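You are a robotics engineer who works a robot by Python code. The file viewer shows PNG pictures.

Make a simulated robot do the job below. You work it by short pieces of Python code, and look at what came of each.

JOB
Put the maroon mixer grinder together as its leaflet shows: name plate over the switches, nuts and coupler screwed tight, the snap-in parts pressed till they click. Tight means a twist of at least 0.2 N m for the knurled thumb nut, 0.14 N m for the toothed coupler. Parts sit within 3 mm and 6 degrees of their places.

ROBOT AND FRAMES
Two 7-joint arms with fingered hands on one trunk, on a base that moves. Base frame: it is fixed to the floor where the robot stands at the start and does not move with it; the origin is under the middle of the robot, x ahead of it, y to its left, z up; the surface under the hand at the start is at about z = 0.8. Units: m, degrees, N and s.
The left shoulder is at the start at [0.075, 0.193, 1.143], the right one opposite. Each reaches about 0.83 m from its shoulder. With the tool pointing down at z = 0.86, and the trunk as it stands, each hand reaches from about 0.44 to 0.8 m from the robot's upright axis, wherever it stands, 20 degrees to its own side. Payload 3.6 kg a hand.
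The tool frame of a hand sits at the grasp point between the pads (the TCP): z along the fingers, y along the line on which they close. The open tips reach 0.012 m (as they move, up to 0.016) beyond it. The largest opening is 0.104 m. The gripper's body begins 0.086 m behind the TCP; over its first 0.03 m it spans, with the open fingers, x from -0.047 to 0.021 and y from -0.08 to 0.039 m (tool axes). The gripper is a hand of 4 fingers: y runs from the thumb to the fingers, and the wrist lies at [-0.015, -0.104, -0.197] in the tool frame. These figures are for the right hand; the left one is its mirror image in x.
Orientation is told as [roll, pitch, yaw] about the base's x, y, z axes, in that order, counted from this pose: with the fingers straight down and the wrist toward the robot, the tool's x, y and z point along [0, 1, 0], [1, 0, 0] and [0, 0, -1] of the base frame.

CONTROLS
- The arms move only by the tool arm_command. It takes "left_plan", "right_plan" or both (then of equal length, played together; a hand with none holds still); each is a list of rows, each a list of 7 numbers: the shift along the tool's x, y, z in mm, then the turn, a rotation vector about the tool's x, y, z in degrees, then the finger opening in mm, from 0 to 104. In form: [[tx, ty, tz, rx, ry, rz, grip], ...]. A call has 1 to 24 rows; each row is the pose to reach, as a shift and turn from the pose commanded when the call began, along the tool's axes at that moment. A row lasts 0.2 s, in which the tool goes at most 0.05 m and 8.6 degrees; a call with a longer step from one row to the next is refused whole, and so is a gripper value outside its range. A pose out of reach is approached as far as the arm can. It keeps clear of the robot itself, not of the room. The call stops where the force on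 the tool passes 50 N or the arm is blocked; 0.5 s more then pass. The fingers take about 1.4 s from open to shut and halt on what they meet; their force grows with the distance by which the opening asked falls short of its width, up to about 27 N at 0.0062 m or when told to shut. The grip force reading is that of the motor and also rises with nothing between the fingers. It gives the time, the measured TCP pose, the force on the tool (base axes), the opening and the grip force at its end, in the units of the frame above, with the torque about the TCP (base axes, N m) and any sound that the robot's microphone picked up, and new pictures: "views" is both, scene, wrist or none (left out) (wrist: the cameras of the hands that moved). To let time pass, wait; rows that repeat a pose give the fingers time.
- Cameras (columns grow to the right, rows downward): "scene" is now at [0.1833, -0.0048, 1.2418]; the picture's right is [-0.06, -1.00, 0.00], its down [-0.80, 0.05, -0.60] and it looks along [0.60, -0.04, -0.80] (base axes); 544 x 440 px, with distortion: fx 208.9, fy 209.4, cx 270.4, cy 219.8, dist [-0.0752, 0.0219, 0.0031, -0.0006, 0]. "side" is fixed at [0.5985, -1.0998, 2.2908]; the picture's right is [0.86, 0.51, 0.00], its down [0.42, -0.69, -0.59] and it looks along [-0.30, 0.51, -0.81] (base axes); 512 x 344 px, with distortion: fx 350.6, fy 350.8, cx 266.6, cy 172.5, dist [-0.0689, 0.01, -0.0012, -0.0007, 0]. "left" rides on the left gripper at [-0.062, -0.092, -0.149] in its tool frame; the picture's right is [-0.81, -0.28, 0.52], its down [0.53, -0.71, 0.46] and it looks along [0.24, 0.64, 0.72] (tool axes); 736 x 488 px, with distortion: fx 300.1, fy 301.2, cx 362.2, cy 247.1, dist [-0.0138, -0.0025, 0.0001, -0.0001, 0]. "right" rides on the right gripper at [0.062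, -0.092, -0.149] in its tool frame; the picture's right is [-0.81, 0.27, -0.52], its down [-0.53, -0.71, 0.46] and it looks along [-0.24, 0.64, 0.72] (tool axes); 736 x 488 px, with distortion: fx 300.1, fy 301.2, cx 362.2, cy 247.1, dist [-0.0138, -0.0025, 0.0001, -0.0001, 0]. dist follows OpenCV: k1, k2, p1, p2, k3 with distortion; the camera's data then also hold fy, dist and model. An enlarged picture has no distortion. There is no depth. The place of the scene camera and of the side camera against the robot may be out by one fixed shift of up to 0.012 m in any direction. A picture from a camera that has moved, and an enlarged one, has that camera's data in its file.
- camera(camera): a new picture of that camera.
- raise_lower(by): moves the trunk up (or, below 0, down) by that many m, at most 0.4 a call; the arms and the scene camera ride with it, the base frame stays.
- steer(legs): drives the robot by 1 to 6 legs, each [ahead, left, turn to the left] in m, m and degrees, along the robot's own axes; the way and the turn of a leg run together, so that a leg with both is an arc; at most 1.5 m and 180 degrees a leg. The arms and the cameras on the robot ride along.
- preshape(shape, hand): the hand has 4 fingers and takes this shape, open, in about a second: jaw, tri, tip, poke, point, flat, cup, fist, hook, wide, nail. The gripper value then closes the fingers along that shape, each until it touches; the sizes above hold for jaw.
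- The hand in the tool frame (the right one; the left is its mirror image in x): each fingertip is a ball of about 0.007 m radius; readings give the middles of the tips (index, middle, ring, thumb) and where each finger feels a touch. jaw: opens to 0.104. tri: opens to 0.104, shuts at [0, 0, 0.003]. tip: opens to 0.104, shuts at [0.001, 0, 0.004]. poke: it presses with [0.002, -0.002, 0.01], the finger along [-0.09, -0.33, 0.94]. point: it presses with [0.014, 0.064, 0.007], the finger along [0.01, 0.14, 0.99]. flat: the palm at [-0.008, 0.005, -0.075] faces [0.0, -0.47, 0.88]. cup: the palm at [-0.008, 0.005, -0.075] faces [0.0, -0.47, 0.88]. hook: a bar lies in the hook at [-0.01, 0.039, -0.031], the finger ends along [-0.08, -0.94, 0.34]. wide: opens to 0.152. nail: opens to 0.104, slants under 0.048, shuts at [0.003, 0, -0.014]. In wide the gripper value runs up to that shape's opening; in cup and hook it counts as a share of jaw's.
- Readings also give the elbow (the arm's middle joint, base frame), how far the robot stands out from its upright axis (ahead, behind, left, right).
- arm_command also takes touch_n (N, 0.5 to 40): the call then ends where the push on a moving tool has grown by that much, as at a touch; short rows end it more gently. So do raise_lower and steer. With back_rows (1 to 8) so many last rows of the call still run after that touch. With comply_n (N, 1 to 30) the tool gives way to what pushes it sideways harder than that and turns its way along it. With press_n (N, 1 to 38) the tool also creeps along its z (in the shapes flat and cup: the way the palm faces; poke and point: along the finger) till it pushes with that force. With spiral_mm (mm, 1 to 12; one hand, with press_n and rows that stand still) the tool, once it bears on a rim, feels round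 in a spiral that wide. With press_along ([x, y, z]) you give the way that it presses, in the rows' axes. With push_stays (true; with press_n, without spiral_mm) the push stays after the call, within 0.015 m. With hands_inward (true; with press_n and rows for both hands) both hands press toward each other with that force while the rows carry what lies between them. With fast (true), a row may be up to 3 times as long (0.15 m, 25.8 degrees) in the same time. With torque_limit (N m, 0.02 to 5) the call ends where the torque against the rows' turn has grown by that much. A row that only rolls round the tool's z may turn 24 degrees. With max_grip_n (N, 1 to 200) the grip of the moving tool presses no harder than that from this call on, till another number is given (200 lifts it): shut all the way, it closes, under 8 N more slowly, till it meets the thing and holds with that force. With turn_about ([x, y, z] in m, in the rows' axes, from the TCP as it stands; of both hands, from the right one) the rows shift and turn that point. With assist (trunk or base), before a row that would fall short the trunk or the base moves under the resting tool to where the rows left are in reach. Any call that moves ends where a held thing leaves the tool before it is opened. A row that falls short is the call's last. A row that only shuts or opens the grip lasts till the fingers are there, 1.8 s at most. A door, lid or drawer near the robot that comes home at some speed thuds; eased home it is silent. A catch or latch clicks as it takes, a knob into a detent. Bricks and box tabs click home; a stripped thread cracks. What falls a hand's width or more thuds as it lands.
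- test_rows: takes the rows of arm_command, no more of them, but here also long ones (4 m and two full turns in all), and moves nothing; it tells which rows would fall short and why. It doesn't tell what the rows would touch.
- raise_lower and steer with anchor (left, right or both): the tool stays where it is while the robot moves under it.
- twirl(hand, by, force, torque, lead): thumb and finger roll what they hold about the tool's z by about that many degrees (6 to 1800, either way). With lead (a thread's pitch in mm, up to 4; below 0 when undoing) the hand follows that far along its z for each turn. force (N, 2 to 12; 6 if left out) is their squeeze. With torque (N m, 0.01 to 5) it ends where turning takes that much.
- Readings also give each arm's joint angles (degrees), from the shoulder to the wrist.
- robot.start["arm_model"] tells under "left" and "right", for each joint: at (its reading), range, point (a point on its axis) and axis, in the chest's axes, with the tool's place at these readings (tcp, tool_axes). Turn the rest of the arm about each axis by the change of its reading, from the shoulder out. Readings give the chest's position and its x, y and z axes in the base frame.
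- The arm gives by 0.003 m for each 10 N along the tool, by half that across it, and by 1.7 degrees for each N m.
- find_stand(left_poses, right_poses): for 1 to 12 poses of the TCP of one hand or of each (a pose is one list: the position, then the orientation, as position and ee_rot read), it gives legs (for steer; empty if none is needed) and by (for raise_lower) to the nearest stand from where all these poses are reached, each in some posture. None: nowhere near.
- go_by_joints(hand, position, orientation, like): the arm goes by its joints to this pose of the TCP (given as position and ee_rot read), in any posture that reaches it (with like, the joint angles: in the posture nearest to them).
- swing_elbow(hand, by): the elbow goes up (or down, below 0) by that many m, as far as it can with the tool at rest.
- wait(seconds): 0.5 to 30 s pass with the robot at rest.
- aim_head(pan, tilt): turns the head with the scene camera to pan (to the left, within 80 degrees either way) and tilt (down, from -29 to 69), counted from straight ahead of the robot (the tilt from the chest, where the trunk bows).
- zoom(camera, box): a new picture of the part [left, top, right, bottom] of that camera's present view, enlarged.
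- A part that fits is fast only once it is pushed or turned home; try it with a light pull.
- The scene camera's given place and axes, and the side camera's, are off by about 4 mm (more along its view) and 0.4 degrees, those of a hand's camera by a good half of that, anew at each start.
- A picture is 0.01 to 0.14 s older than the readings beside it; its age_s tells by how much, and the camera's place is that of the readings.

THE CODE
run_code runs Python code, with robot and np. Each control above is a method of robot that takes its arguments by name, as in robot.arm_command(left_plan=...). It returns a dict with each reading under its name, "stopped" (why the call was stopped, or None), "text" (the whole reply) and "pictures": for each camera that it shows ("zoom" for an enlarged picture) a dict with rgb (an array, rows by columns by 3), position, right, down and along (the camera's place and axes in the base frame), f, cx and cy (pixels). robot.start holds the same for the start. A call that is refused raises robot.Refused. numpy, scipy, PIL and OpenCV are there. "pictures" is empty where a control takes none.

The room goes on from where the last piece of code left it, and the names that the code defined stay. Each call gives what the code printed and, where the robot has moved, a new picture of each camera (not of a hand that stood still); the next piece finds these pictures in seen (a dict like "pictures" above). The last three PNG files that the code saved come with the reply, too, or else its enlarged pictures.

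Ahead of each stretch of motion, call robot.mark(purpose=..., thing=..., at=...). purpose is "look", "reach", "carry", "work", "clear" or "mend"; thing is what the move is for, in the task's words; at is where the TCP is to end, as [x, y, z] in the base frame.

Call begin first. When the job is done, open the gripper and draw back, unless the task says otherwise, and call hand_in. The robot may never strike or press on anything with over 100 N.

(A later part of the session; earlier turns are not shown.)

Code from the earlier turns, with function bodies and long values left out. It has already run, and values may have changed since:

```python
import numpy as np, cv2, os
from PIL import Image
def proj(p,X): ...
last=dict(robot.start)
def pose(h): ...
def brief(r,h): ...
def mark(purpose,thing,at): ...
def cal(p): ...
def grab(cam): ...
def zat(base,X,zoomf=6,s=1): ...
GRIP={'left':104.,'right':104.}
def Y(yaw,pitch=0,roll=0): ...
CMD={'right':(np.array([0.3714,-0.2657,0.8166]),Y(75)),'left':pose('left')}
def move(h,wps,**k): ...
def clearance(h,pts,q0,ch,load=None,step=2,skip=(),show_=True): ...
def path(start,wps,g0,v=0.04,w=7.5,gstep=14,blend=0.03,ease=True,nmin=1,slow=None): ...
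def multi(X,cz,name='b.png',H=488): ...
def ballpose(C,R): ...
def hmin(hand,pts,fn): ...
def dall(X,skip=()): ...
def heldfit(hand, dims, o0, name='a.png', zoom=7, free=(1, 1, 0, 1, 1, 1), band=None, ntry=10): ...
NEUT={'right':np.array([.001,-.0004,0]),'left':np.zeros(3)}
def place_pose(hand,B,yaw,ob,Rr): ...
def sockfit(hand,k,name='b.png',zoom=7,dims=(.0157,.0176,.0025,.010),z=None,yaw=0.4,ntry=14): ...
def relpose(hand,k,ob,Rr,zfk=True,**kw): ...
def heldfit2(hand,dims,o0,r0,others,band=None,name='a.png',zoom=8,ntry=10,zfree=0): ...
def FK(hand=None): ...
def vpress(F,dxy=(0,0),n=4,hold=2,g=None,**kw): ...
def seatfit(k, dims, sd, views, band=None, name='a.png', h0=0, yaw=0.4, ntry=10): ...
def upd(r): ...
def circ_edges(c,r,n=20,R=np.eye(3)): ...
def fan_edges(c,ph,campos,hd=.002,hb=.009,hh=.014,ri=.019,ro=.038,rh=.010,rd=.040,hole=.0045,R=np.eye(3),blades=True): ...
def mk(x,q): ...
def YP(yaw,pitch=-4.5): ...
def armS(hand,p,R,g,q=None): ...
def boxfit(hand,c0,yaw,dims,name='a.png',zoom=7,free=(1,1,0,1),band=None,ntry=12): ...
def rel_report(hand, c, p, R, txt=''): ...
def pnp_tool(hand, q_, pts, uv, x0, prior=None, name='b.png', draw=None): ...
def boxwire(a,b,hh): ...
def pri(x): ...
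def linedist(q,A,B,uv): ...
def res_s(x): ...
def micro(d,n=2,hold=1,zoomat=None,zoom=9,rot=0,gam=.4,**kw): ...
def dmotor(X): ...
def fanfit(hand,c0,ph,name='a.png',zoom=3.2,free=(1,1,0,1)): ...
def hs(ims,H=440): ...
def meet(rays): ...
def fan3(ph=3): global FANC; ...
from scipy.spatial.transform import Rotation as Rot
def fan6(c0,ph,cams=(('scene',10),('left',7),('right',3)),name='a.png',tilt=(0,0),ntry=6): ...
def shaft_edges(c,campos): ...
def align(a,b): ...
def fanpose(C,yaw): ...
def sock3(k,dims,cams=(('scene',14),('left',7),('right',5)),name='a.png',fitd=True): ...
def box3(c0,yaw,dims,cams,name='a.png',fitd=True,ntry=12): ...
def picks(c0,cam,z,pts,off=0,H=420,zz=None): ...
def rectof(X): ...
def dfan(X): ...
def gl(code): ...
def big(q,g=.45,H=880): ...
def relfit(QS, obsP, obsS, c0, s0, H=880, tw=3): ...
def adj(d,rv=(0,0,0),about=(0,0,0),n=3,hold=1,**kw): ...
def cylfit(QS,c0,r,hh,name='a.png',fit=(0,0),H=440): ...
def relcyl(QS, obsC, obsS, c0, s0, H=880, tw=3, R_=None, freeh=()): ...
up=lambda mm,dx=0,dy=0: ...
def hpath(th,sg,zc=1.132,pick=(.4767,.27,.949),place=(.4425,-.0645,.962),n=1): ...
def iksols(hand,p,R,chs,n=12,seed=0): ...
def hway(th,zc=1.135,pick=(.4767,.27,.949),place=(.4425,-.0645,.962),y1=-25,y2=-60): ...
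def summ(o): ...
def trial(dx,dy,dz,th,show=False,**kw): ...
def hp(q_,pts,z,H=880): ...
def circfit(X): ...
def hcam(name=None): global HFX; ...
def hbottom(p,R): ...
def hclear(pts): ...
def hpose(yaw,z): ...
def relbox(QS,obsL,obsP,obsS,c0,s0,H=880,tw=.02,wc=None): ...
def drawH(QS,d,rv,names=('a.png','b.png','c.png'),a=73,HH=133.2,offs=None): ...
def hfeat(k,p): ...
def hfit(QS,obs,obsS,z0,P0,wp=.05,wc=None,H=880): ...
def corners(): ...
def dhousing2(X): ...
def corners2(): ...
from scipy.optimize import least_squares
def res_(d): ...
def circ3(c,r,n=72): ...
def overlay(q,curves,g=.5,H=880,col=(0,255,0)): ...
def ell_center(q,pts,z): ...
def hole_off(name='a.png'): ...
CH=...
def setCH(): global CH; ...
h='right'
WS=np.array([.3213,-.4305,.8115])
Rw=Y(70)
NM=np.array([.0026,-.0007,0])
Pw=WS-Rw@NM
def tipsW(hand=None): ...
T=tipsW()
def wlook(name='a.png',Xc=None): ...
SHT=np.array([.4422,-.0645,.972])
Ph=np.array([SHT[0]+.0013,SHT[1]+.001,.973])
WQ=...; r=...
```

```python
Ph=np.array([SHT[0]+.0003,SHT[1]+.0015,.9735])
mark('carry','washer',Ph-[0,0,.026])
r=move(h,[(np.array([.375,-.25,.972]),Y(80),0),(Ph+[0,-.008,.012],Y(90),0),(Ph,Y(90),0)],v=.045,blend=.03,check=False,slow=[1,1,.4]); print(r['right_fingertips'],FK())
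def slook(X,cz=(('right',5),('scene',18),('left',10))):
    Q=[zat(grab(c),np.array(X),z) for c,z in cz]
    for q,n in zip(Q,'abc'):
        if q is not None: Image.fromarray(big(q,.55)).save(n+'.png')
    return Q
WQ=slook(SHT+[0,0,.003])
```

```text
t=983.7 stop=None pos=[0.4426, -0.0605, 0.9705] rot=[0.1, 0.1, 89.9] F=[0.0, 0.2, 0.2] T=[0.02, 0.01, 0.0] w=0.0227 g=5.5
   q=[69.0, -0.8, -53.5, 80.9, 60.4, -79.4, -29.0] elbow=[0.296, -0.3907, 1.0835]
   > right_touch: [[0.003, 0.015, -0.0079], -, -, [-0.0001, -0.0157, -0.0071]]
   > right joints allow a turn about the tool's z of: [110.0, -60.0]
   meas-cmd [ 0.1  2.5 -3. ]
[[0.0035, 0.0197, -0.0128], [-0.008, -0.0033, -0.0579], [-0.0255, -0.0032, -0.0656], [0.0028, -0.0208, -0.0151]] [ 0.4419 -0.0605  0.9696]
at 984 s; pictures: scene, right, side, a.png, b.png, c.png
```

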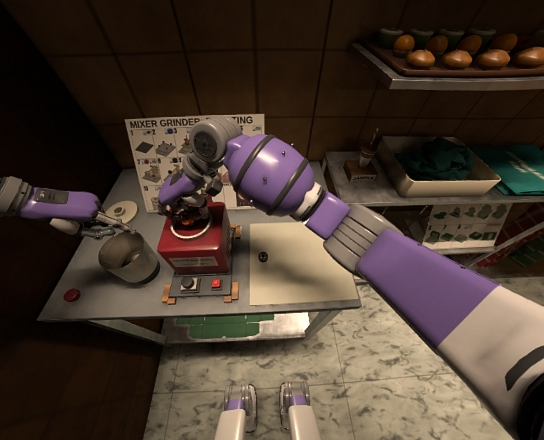

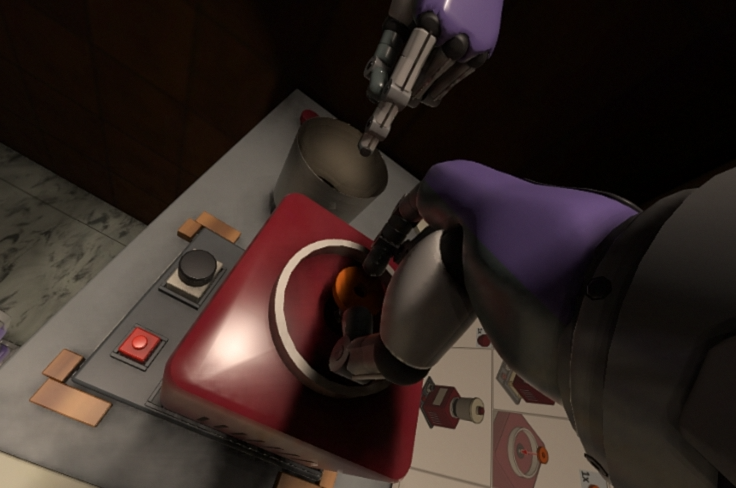

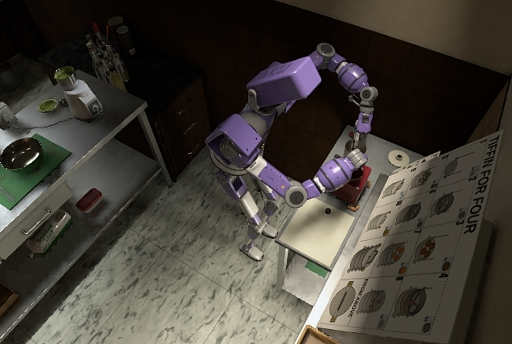

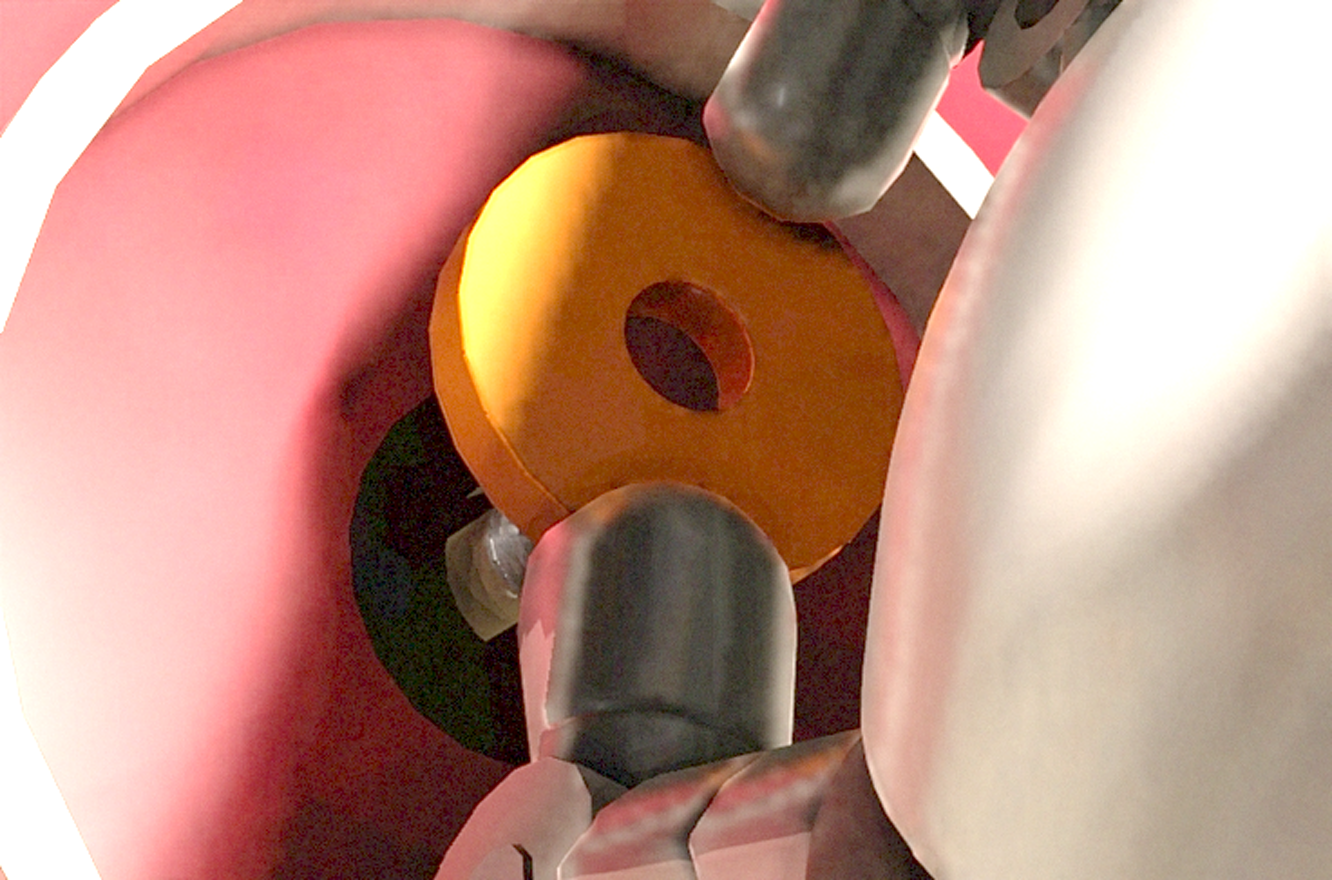

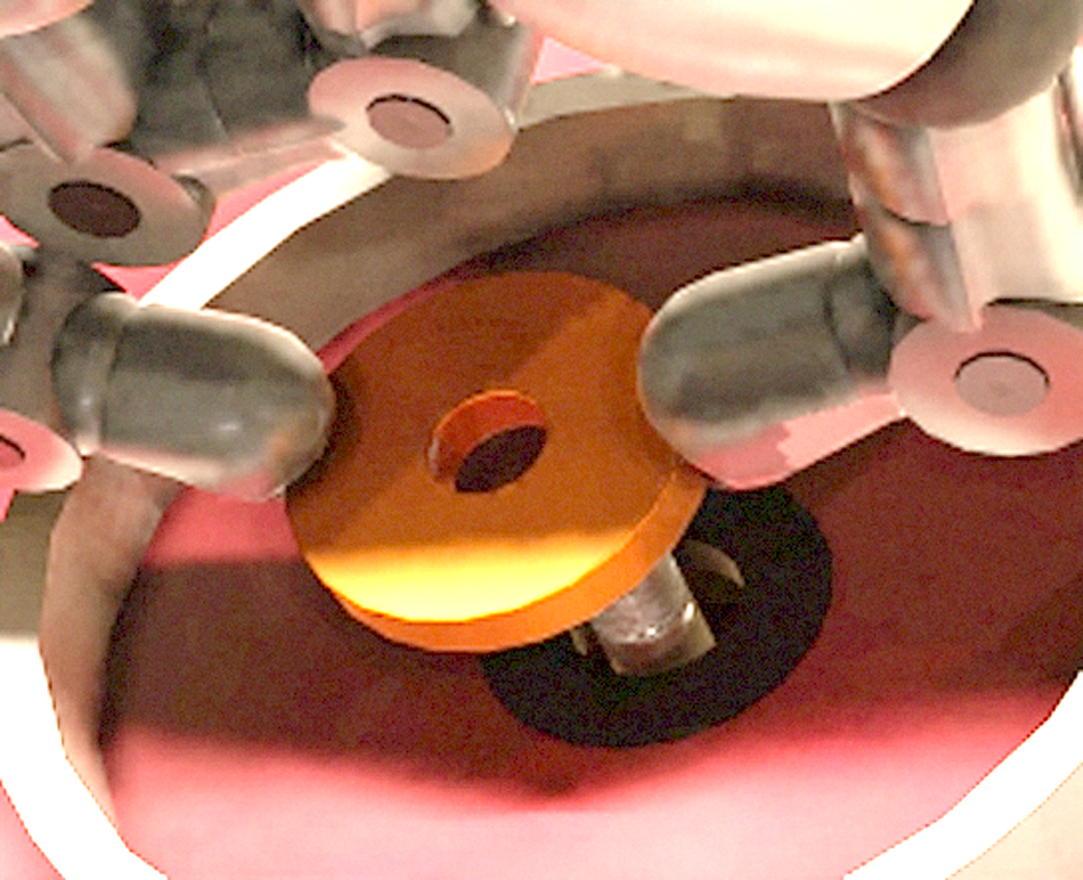

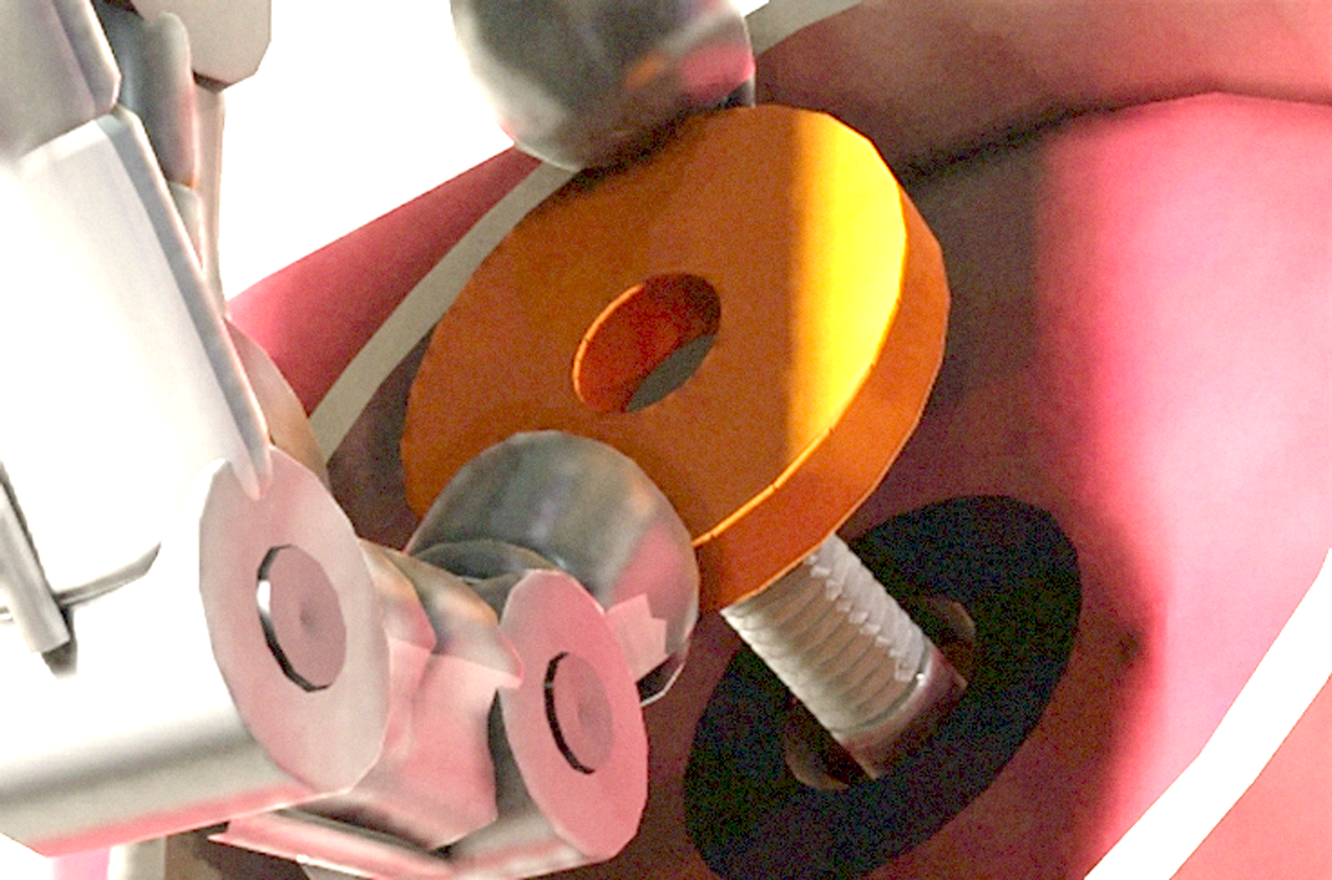

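```python
def relgen(QS,obsC,obsS,obsL,c0,s0,H=880,tw=.02,free=(),rshaft=4.,show=True):
    # obsC[i]: (z,r,px list) circles on the part; obsS[i]: ((x,y,z),r,px list) circles on the seat; obsL[i]: px on the shaft's outline. free: radii/heights named by strings
    qs=[cal(q) for q in QS]; nq=len(qs); a=np.linspace(0,2*np.pi,241); names=list(free)
    def dist(C,v):
        j=np.argmin(np.linalg.norm(C[:-1]-v,axis=1)); t=C[j+1]-C[j-1 if j else -2]; t/=np.linalg.norm(t); return t[0]*(v-C[j])[1]-t[1]*(v-C[j])[0]
    def res(x):
        Rr=Rot.from_rotvec(np.radians([x[3],x[4],0])).as_matrix(); c=c0+x[:3]/1000; out=[]
        val=lambda k: free[k]+x[5+2*nq+names.index(k)] if isinstance(k,str) else k
        for i,q in enumerate(qs):
            s=H/q['rgb'].shape[0]; o=x[5+2*i:7+2*i]; mmpx=np.linalg.norm(c-q['position'])/q['f']/s*1000
            pj=lambda X:((proj(q,X)+.5)*s-.5)*mmpx+o
            for z,rr,pxs in obsC[i]:
                z=val(z); rr=val(rr); C=pj(c+np.column_stack([rr*np.cos(a),rr*np.sin(a),0*a+z])@Rr.T/1000); out+=[dist(C,np.array(p)*mmpx) for p in pxs]
            for X,rr,pxs in obsS[i]:
                X=np.array([val(k) for k in X],float); rr=val(rr); C=pj(s0+(X+np.column_stack([rr*np.cos(a),rr*np.sin(a),0*a]))/1000); out+=[dist(C,np.array(p)*mmpx) for p in pxs]
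            if obsL and obsL[i]:
                A,B=pj(np.array([s0,s0-[0,0,.02]])); t=(B-A)/np.linalg.norm(B-A); k=np.linalg.norm(c-q['position'])/np.linalg.norm(s0-[0,0,.012]-q['position'])
                for p in obsL[i]: v=np.array(p)*mmpx-A; out.append(abs(t[0]*v[1]-t[1]*v[0])-rshaft*k)
            out+=list(o*.03)
        return out+list(x[3:5]*tw)+list(x[5+2*nq:]*.15)
    s=least_squares(res,np.zeros(5+2*nq+len(names)),x_scale=1.0,loss='soft_l1',f_scale=.3,diff_step=None); x=s.x; e=(c0-s0)*1000+x[:3]
    if show: print('part - seat (mm)',np.round(e,2),'tilt',np.round(x[3:5],1),'cam off',np.round(x[5:5+2*nq],1),{k:round(free[k]+x[5+2*nq+i],2) for i,k in enumerate(names)},'rms',round(np.sqrt(np.mean(s.fun**2)),2))
    return e,x[3:5]
DISC=(1.3,-1.1,-20)
oC=[[(0,'rb',[(625,325),(640,296),(680,281),(725,303),(753,360),(742,397),(712,410),(660,394),(632,356)]),(0,'ro',[(460,290),(470,228),(530,156),(610,132),(700,141),(880,310),(903,385),(883,500),(845,545),(480,400),(520,468)]),('t','ro',[(430,325),(436,390),(470,470),(520,528)])],
    [(0,'rb',[(429,460),(445,415),(480,395),(515,390),(545,410),(545,440),(520,475),(470,493),(440,483)]),(0,'ro',[(287,505),(305,560),(365,608),(440,622),(520,608),(600,560),(660,495),(600,282),(540,271),(460,281),(380,330)]),('t','ro',[(400,643),(460,652),(540,640),(620,600),(680,538)])],
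    [(0,'rb',[(573,372),(590,325),(635,288),(680,273),(712,285),(720,315),(700,362),(660,398),(612,413),(582,400)]),(0,'ro',[(402,440),(415,370),(460,290),(520,215),(720,112),(760,104),(830,120),(880,160),(905,230),(897,300),(860,385),(830,430),(770,490),(700,542)]),('t','ro',[(948,295),(935,370),(905,440),(850,520),(790,575),(720,608)])]]
oS=[[(DISC,'rd',[(350,535),(362,470),(392,425),(430,397),(360,605),(400,685),(460,740),(510,760)])],
    [(DISC,'rd',[(480,660),(510,715),(580,744),(660,743),(750,705),(815,640),(833,570),(820,525),(795,496)])],
    [(DISC,'rd',[(850,545),(920,510),(990,495),(1050,512),(1080,570),(1075,640),(1040,725),(980,800),(900,865),(683,790),(695,725),(740,655)])]]
oL=[[],[(590,622),(617,672),(672,555),(715,640)],[(836,535),(965,682),(722,612),(875,777)]]
e,tl=relgen(WQ,oC,oS,oL,SHT+[0,.002,.008],SHT,free=dict(rb=4.6,ro=16,t=-4.5,rd=14.5))
```

```text
part - seat (mm) [-4.71  1.93 10.25] tilt [-4.6 -6. ] cam off [ 1.  -0.   0.2  0.4 -0.1  0.2] {'rb': 4.67, 'ro': 16.04, 't': -4.92, 'rd': 14.45} rms 0.18
at 984 s; pictures: none, as the robot has not moved
```

```python
r=adj([4.2,-1.5,-2.6],rv=(4,5,0),about=(.004,-.001,-.003),n=3,hold=1); print(r['right_fingertips'],r.get('right_touch'))
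WQ=slook(SHT+[0,0,.003])
```

```text
t 984.7 stop  moved [ 5.5 -1.8 -2.6] fk [ 0.4474 -0.0622  0.967 ] rot [5.1, -3.8, 89.6] F [0.2, -0.9, 0.0] w 0.0233 6.3
[[0.0035, 0.0197, -0.0128], [-0.008, -0.0033, -0.0579], [-0.0255, -0.0032, -0.0656], [0.0023, -0.021, -0.0155]] [[0.0005, 0.0146, -0.0079], None, None, [-0.0006, -0.0154, -0.0076]]
at 985 s; pictures: scene, right, side, a.png, b.png, c.png
```

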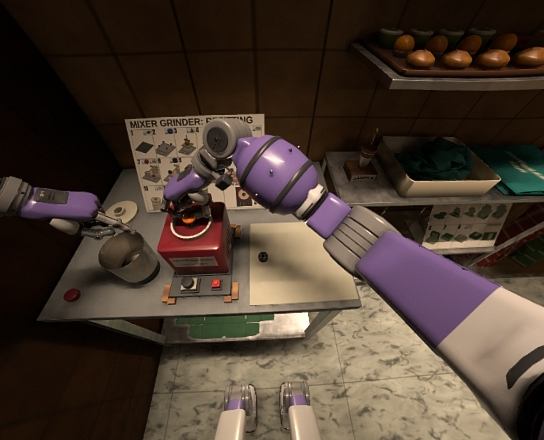

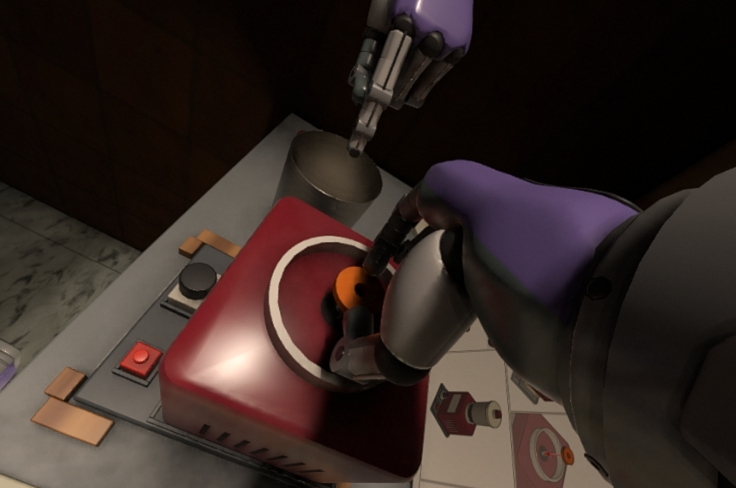

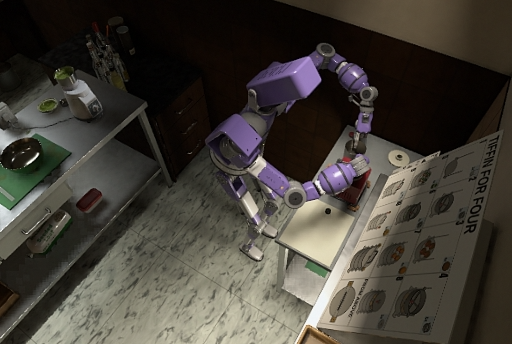

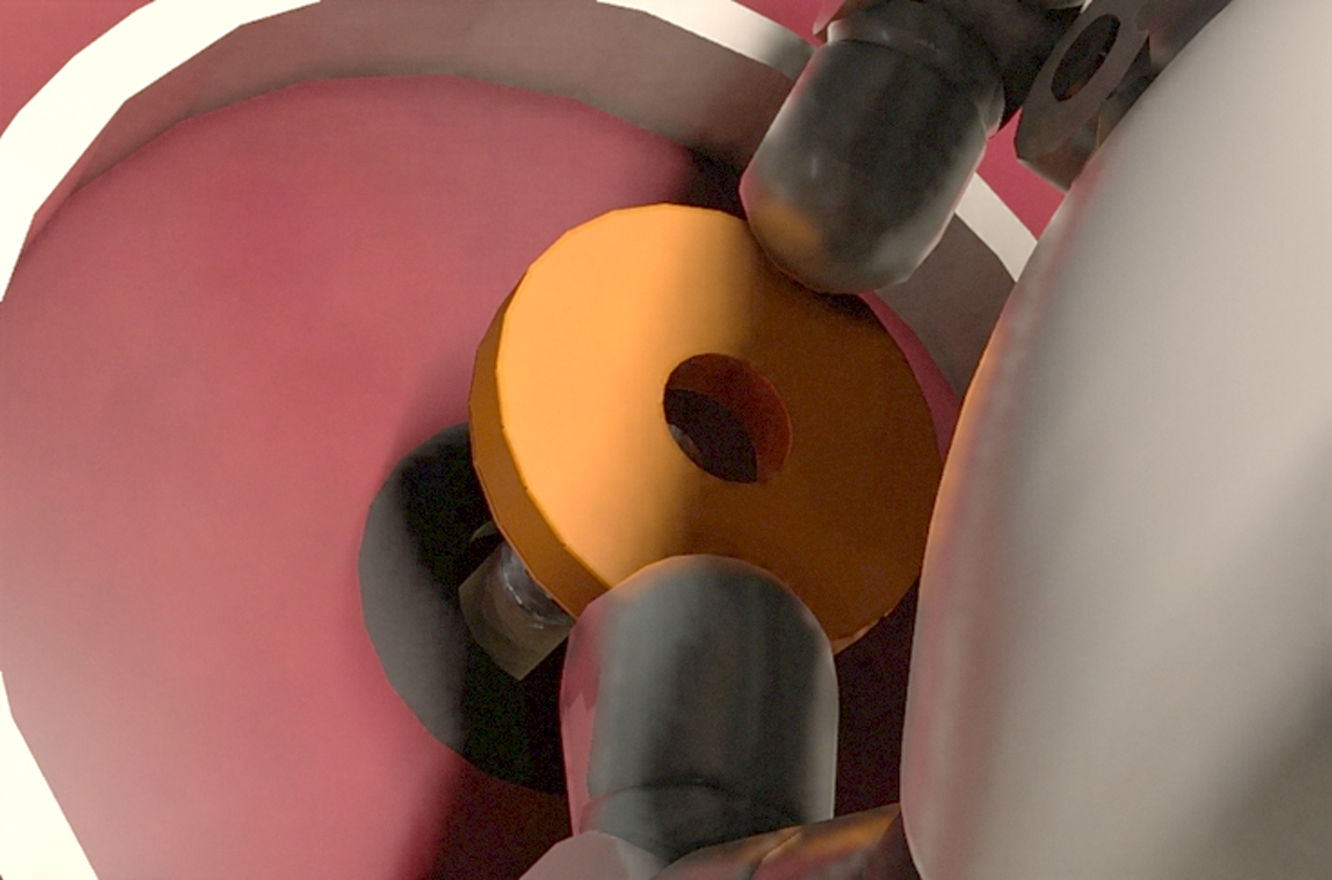

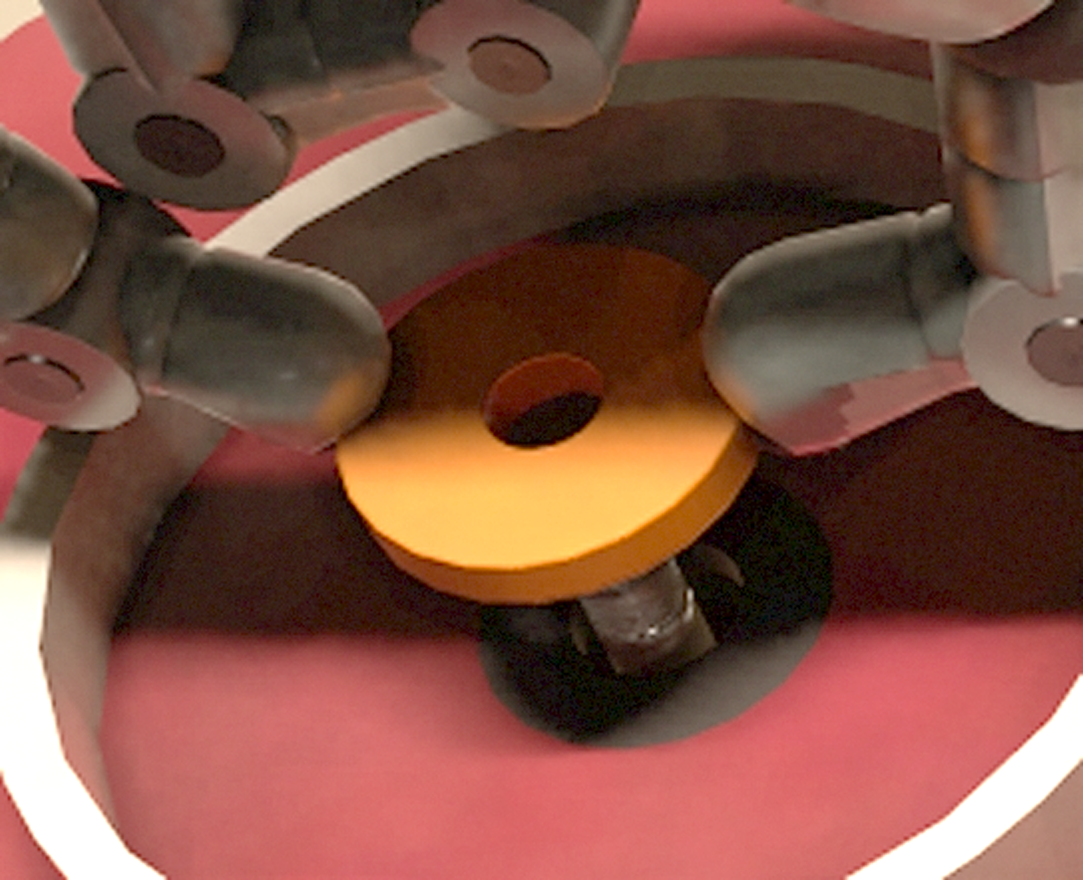

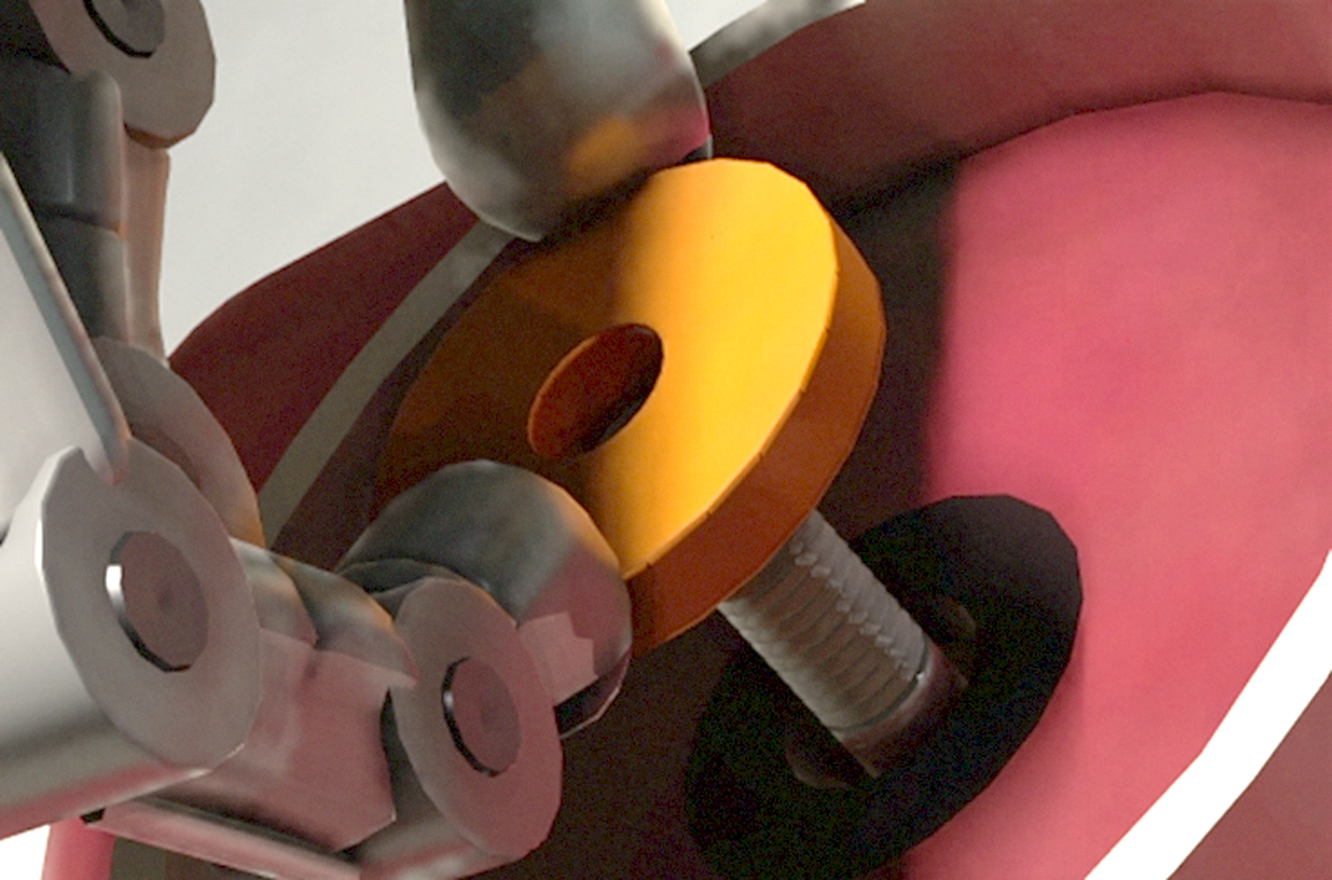

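```python
oC=[[(0,4.67,[(663,400),(680,367),(718,353),(765,376),(792,432),(780,468),(750,483),(698,466),(670,430)]),(0,16.04,[(496,370),(508,300),(568,229),(665,203),(730,212),(903,350),(940,455),(885,617),(503,428),(565,545)]),(-4.92,16.04,[(470,400),(475,465),(500,530),(560,605)])],
    [(0,4.67,[(484,412),(505,372),(560,352),(598,370),(600,405),(570,437),(525,448),(494,437)]),(0,16.04,[(337,458),(352,505),(420,558),(500,570),(590,555),(680,505),(725,450),(660,256),(590,243),(500,255),(420,300)]),(-4.92,16.04,[(430,588),(510,604),(600,590),(680,548),(740,492)])],
    [(0,4.67,[(528,425),(545,380),(590,340),(635,323),(660,337),(660,375),(630,422),(590,450),(550,458)]),(0,16.04,[(392,430),(440,340),(490,280),(660,170),(720,158),(770,163),(810,190),(838,265),(828,330),(803,392),(762,455),(707,515),(650,563)]),(-4.92,16.04,[(885,325),(878,380),(850,455),(800,530),(730,598),(660,645)])]]
oS=[[(DISC,14.45,[(358,565),(372,505),(410,455),(460,425),(368,630),(400,695),(460,755),(520,785)])],oS[1],oS[2]]
oS[1]=[(DISC,14.45,oS[1][0][2])]; oS[2]=[(DISC,14.45,oS[2][0][2])]
e,tl=relgen(WQ,oC,oS,oL,SHT+[0,.0,.007],SHT,free={})
```

```text
part - seat (mm) [ 1.17 -0.39  7.48] tilt [-1.2 -1.6] cam off [ 1.1 -0.4  0.1  0.3 -0.1  0.2] {} rms 0.18
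at 985 s; pictures: none, as the robot has not moved
```

```python
def rowsW(ds,g=None,**kw):
    p,R=pose(h); f0=FK(); g=GRIP[h] if g is None else g
    rows=[[*(R.T@np.array(d[:3],float)),0,0,0,(d[3] if len(d)>3 else g)] for d in ds]
    r=upd(robot.arm_command(**{h+'_plan':rows},**kw)); GRIP[h]=rows[-1][6]; c,Rc=CMD[h]
    CMD[h]=(c+np.array(ds[-1][:3])/1000,Rc) if not r['stopped'] else (.5*FK()+.5*pose(h)[0],pose(h)[1])
    print('t',r['time_s'],'stop',(r['stopped'] or '')[:60],'moved',np.round((FK()-f0)*1000,1),'fk',np.round(FK(),4),'F',r[h+'_wrist_force'],'w',r[h+'_width'],r[h+'_grip_force'],r.get(h+'_touch'))
    return r
r=rowsW([(-.7,.2,-1.2),(-.9,.3,-2.6),(-.9,.3,-4.5),(-.9,.3,-7.5),(-.9,.3,-11.5),(-.9,.3,-15.5)],touch_n=3.5)
multi(SHT-[0,0,.008],(('scene',14),('left',8)),'a.png',H=700)
```

```text
t 986.3 stop  moved [ -1.7  -1.2 -13.1] fk [ 0.4457 -0.0634  0.9538] F [-0.1, 1.5, 2.8] w 0.0232 5.7 [[-0.0013, 0.0153, -0.0067], None, None, [-0.0012, -0.0144, -0.0083]]
at 986 s; pictures: scene, right, side, a.png
```

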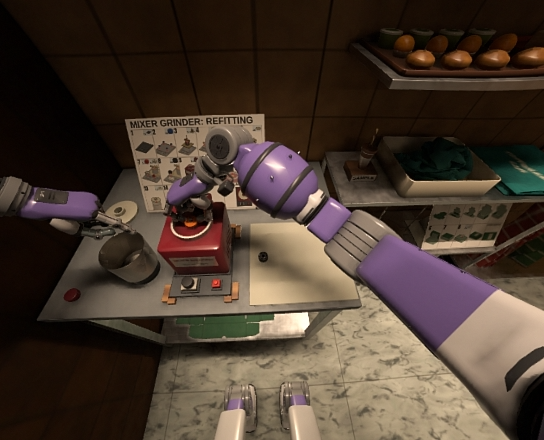

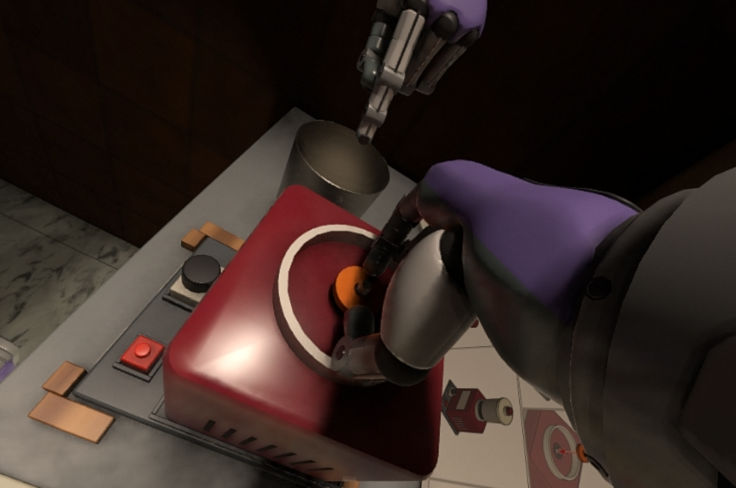

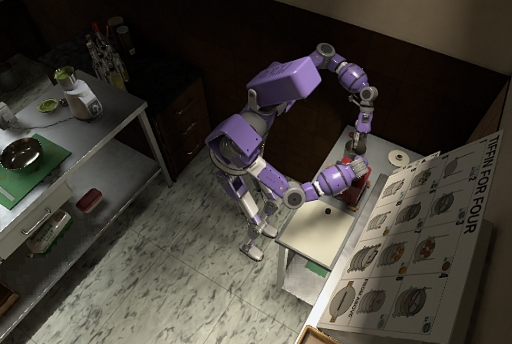

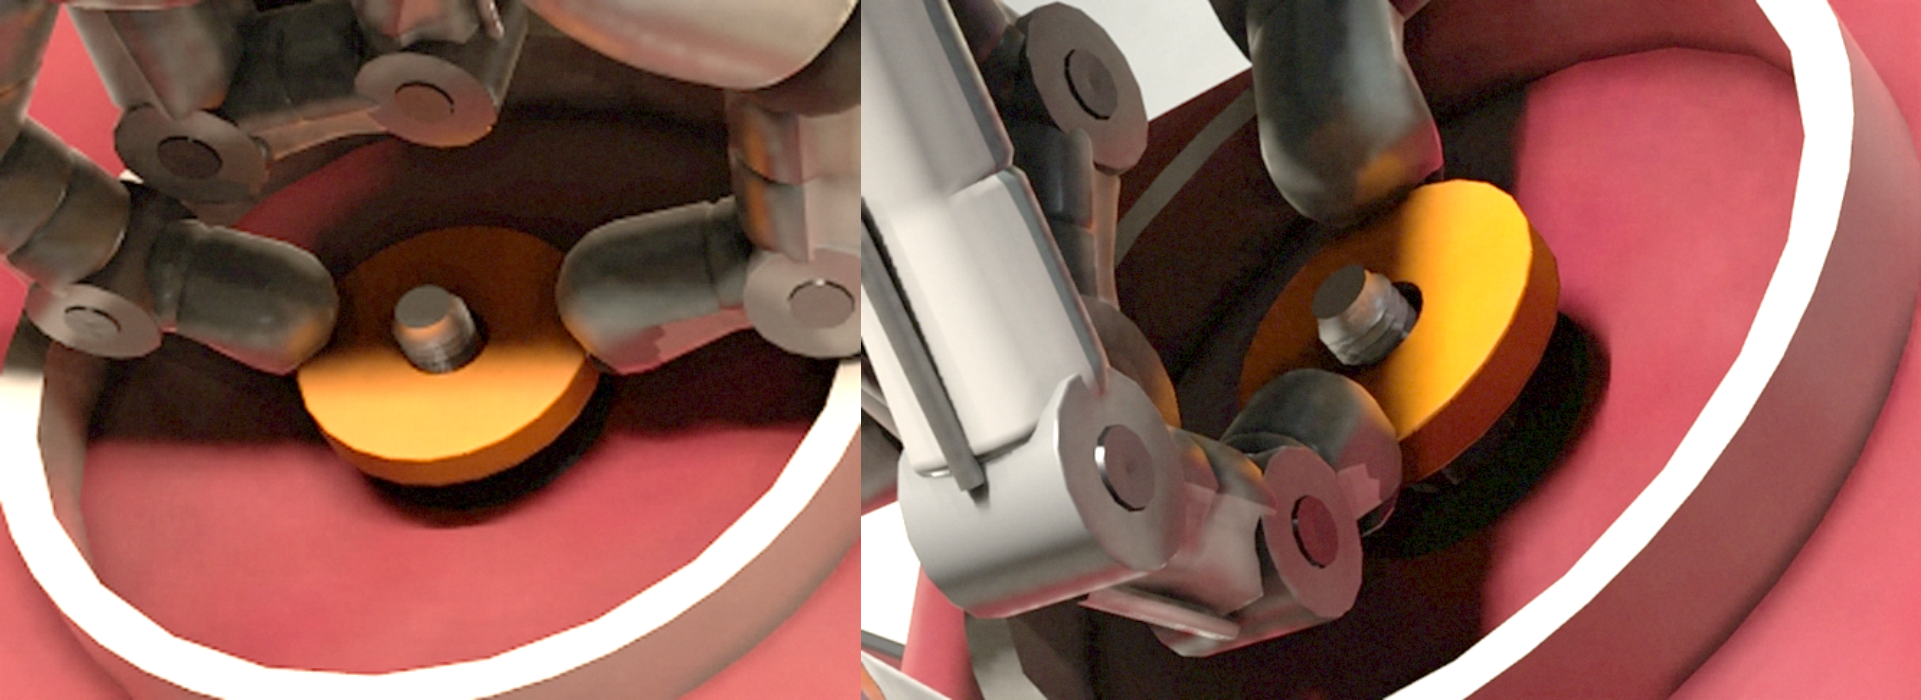

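```python
mark('clear','washer',pose(h)[0]+[0,0,.03])
r=rowsW([(0,0,0,34),(0,0,1.5,36),(0,0,8,38)])
multi(SHT-[0,0,.012],(('scene',14),('left',8)),'a.png',H=700)
CP=np.array([.4173,-.2343,.8213]); Rc_=YP(78); print(NEUT)
c0=CMD[h][0]
wps=[(c0+[0,-.004,.032],Y(88),44),(np.array([.425,-.21,.99]),YP(82),60),(np.array([CP[0],CP[1]-.003,.93]),Rc_,80),(np.array([CP[0],CP[1],.858]),Rc_,100)]
o=clearance(h,path(CMD[h],wps,38,blend=.03),np.array(last['right_joint angles']),CH,step=100)
```

```text
t 988.2 stop  moved [ 1.7 -1.   7.9] fk [ 0.4474 -0.0644  0.9618] F [-0.3, -0.2, -1.0] w 0.0394 0.1 None
{'right': array([ 0.001 , -0.0004,  0.    ]), 'left': array([0., 0., 0.])}
0 [ 0.446 -0.066  0.98 ] [ 69   0 -51  81  63 -80 -29] e0 m23 elb [ 0.3  -0.4   1.08] housing/tip 3
9 [ 0.417 -0.234  0.858] [ 44  27 -44 101  61 -66 -36] e0 m43 elb [ 0.19 -0.54  1.01] housing/pip 29
  min: wall/pip@0 382, back/wrist@0 357, leaf/tip@9 173, housing/tip@0 3, jar/tip@0 104, table/pip@9 82, motor/tip@1 12, trunk/@9 162 | margin 23 err 0.0
at 988 s; pictures: scene, right, side, a.png
```

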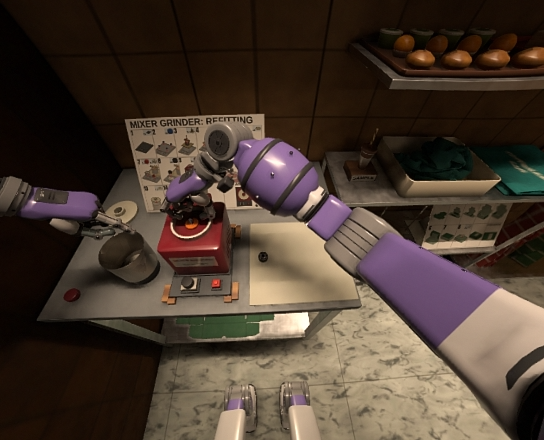

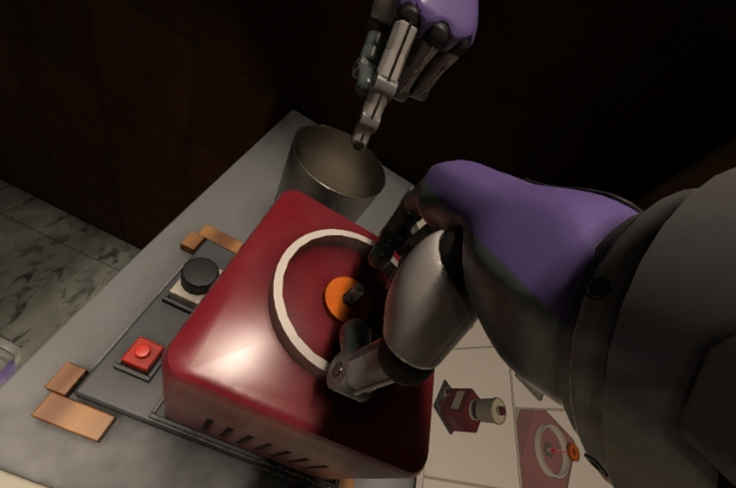

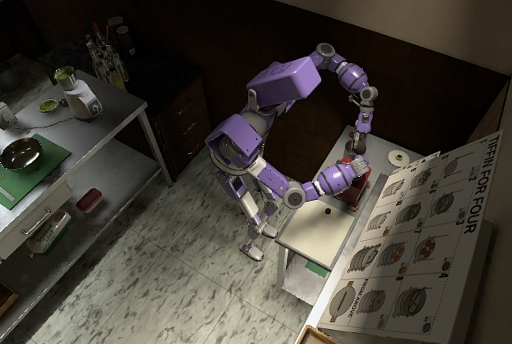

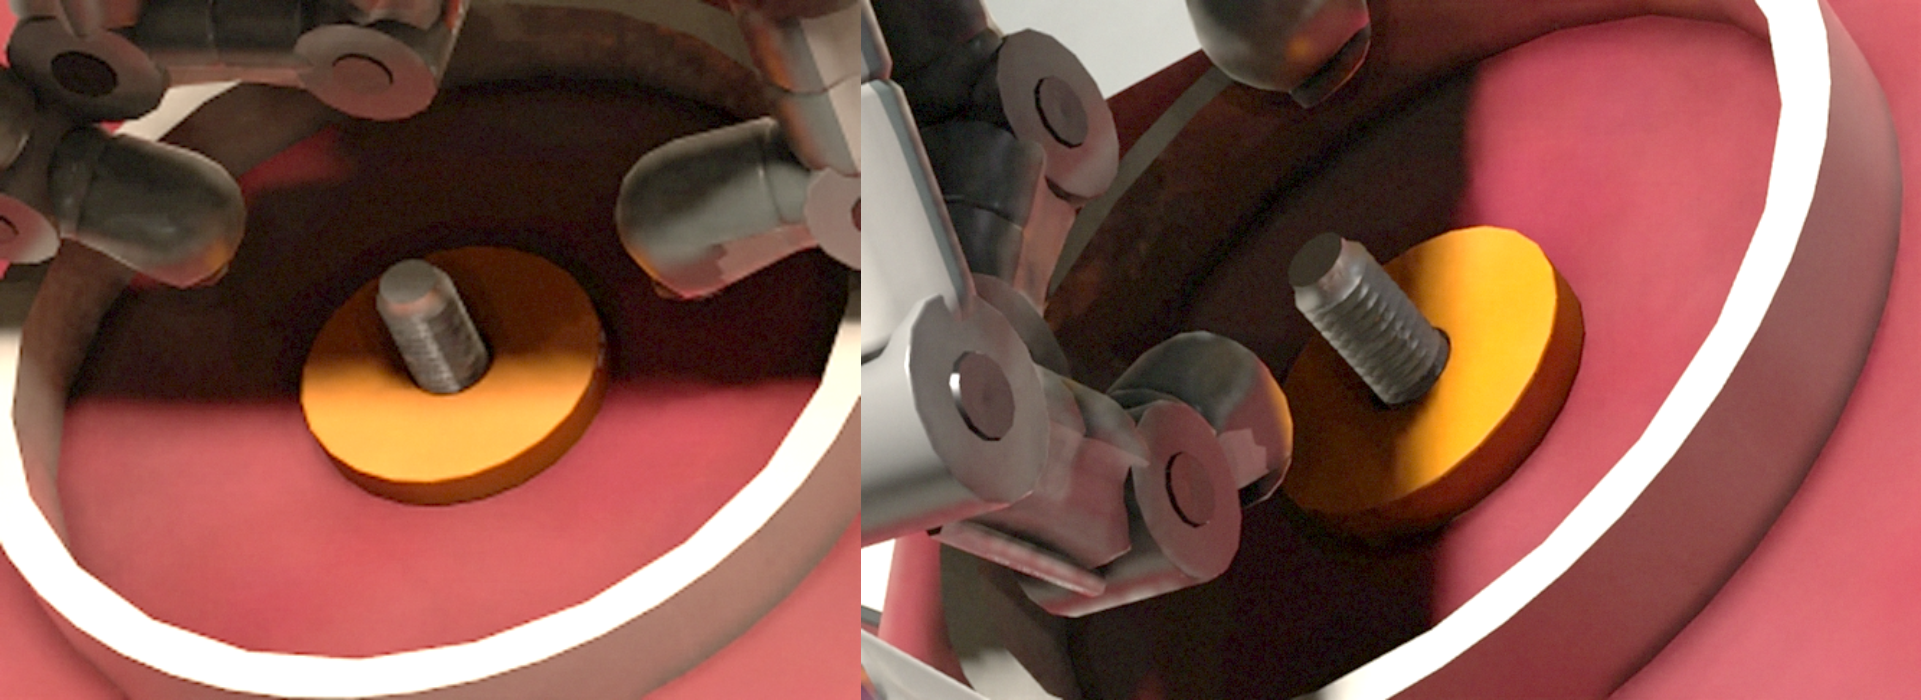

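```python
mark('reach','coupler',[CP[0],CP[1],.8205])
wps=[(c0+[0,-.004,.034],Y(88),44),(np.array([.425,-.21,.99]),YP(82),48),(np.array([CP[0],CP[1]-.003,.93]),Rc_,60),(np.array([CP[0]+.001,CP[1],.862]),Rc_,80)]
r=move(h,wps,blend=.03)
r=upd(robot.preshape(shape='tip',hand='right')); GRIP[h]=104; brief(r,h)
CQ=[zat(grab('right'),CP,7),zat(grab('scene'),CP,22),zat(grab('side'),CP,30)]
for q,n in zip(CQ,'abc'): Image.fromarray(overlay(q,[circ3(CP,.014,36),circ3([CP[0],CP[1],.8065],.014,36)],.4)).save(n+'.png')
```

```text
t=990.7 stop=None pos=[0.4184, -0.2329, 0.8599] rot=[0.1, -4.3, 77.6] F=[0.8, 0.2, -1.0] T=[0.0, 0.0, 0.0] w=0.0806 g=0.0
   q=[44.3, 27.0, -44.0, 100.9, 61.0, -66.4, -35.3] elbow=[0.1909, -0.5411, 1.0137]
   > right joints allow a turn about the tool's z of: [120.0, -160.0]
   meas-cmd [ 0.1  1.4 -2.1]
t=991.6 stop=None pos=[0.4184, -0.2329, 0.8603] rot=[0.1, -4.3, 77.6] F=[0.3, -0.3, -0.5] T=[0.04, 0.01, -0.02] w=0.0948 g=0.1
   q=[44.3, 27.0, -43.9, 101.0, 60.9, -66.4, -35.3] elbow=[0.1909, -0.5411, 1.0137]
at 995 s; pictures: scene, right, side, a.png, b.png, c.png
```

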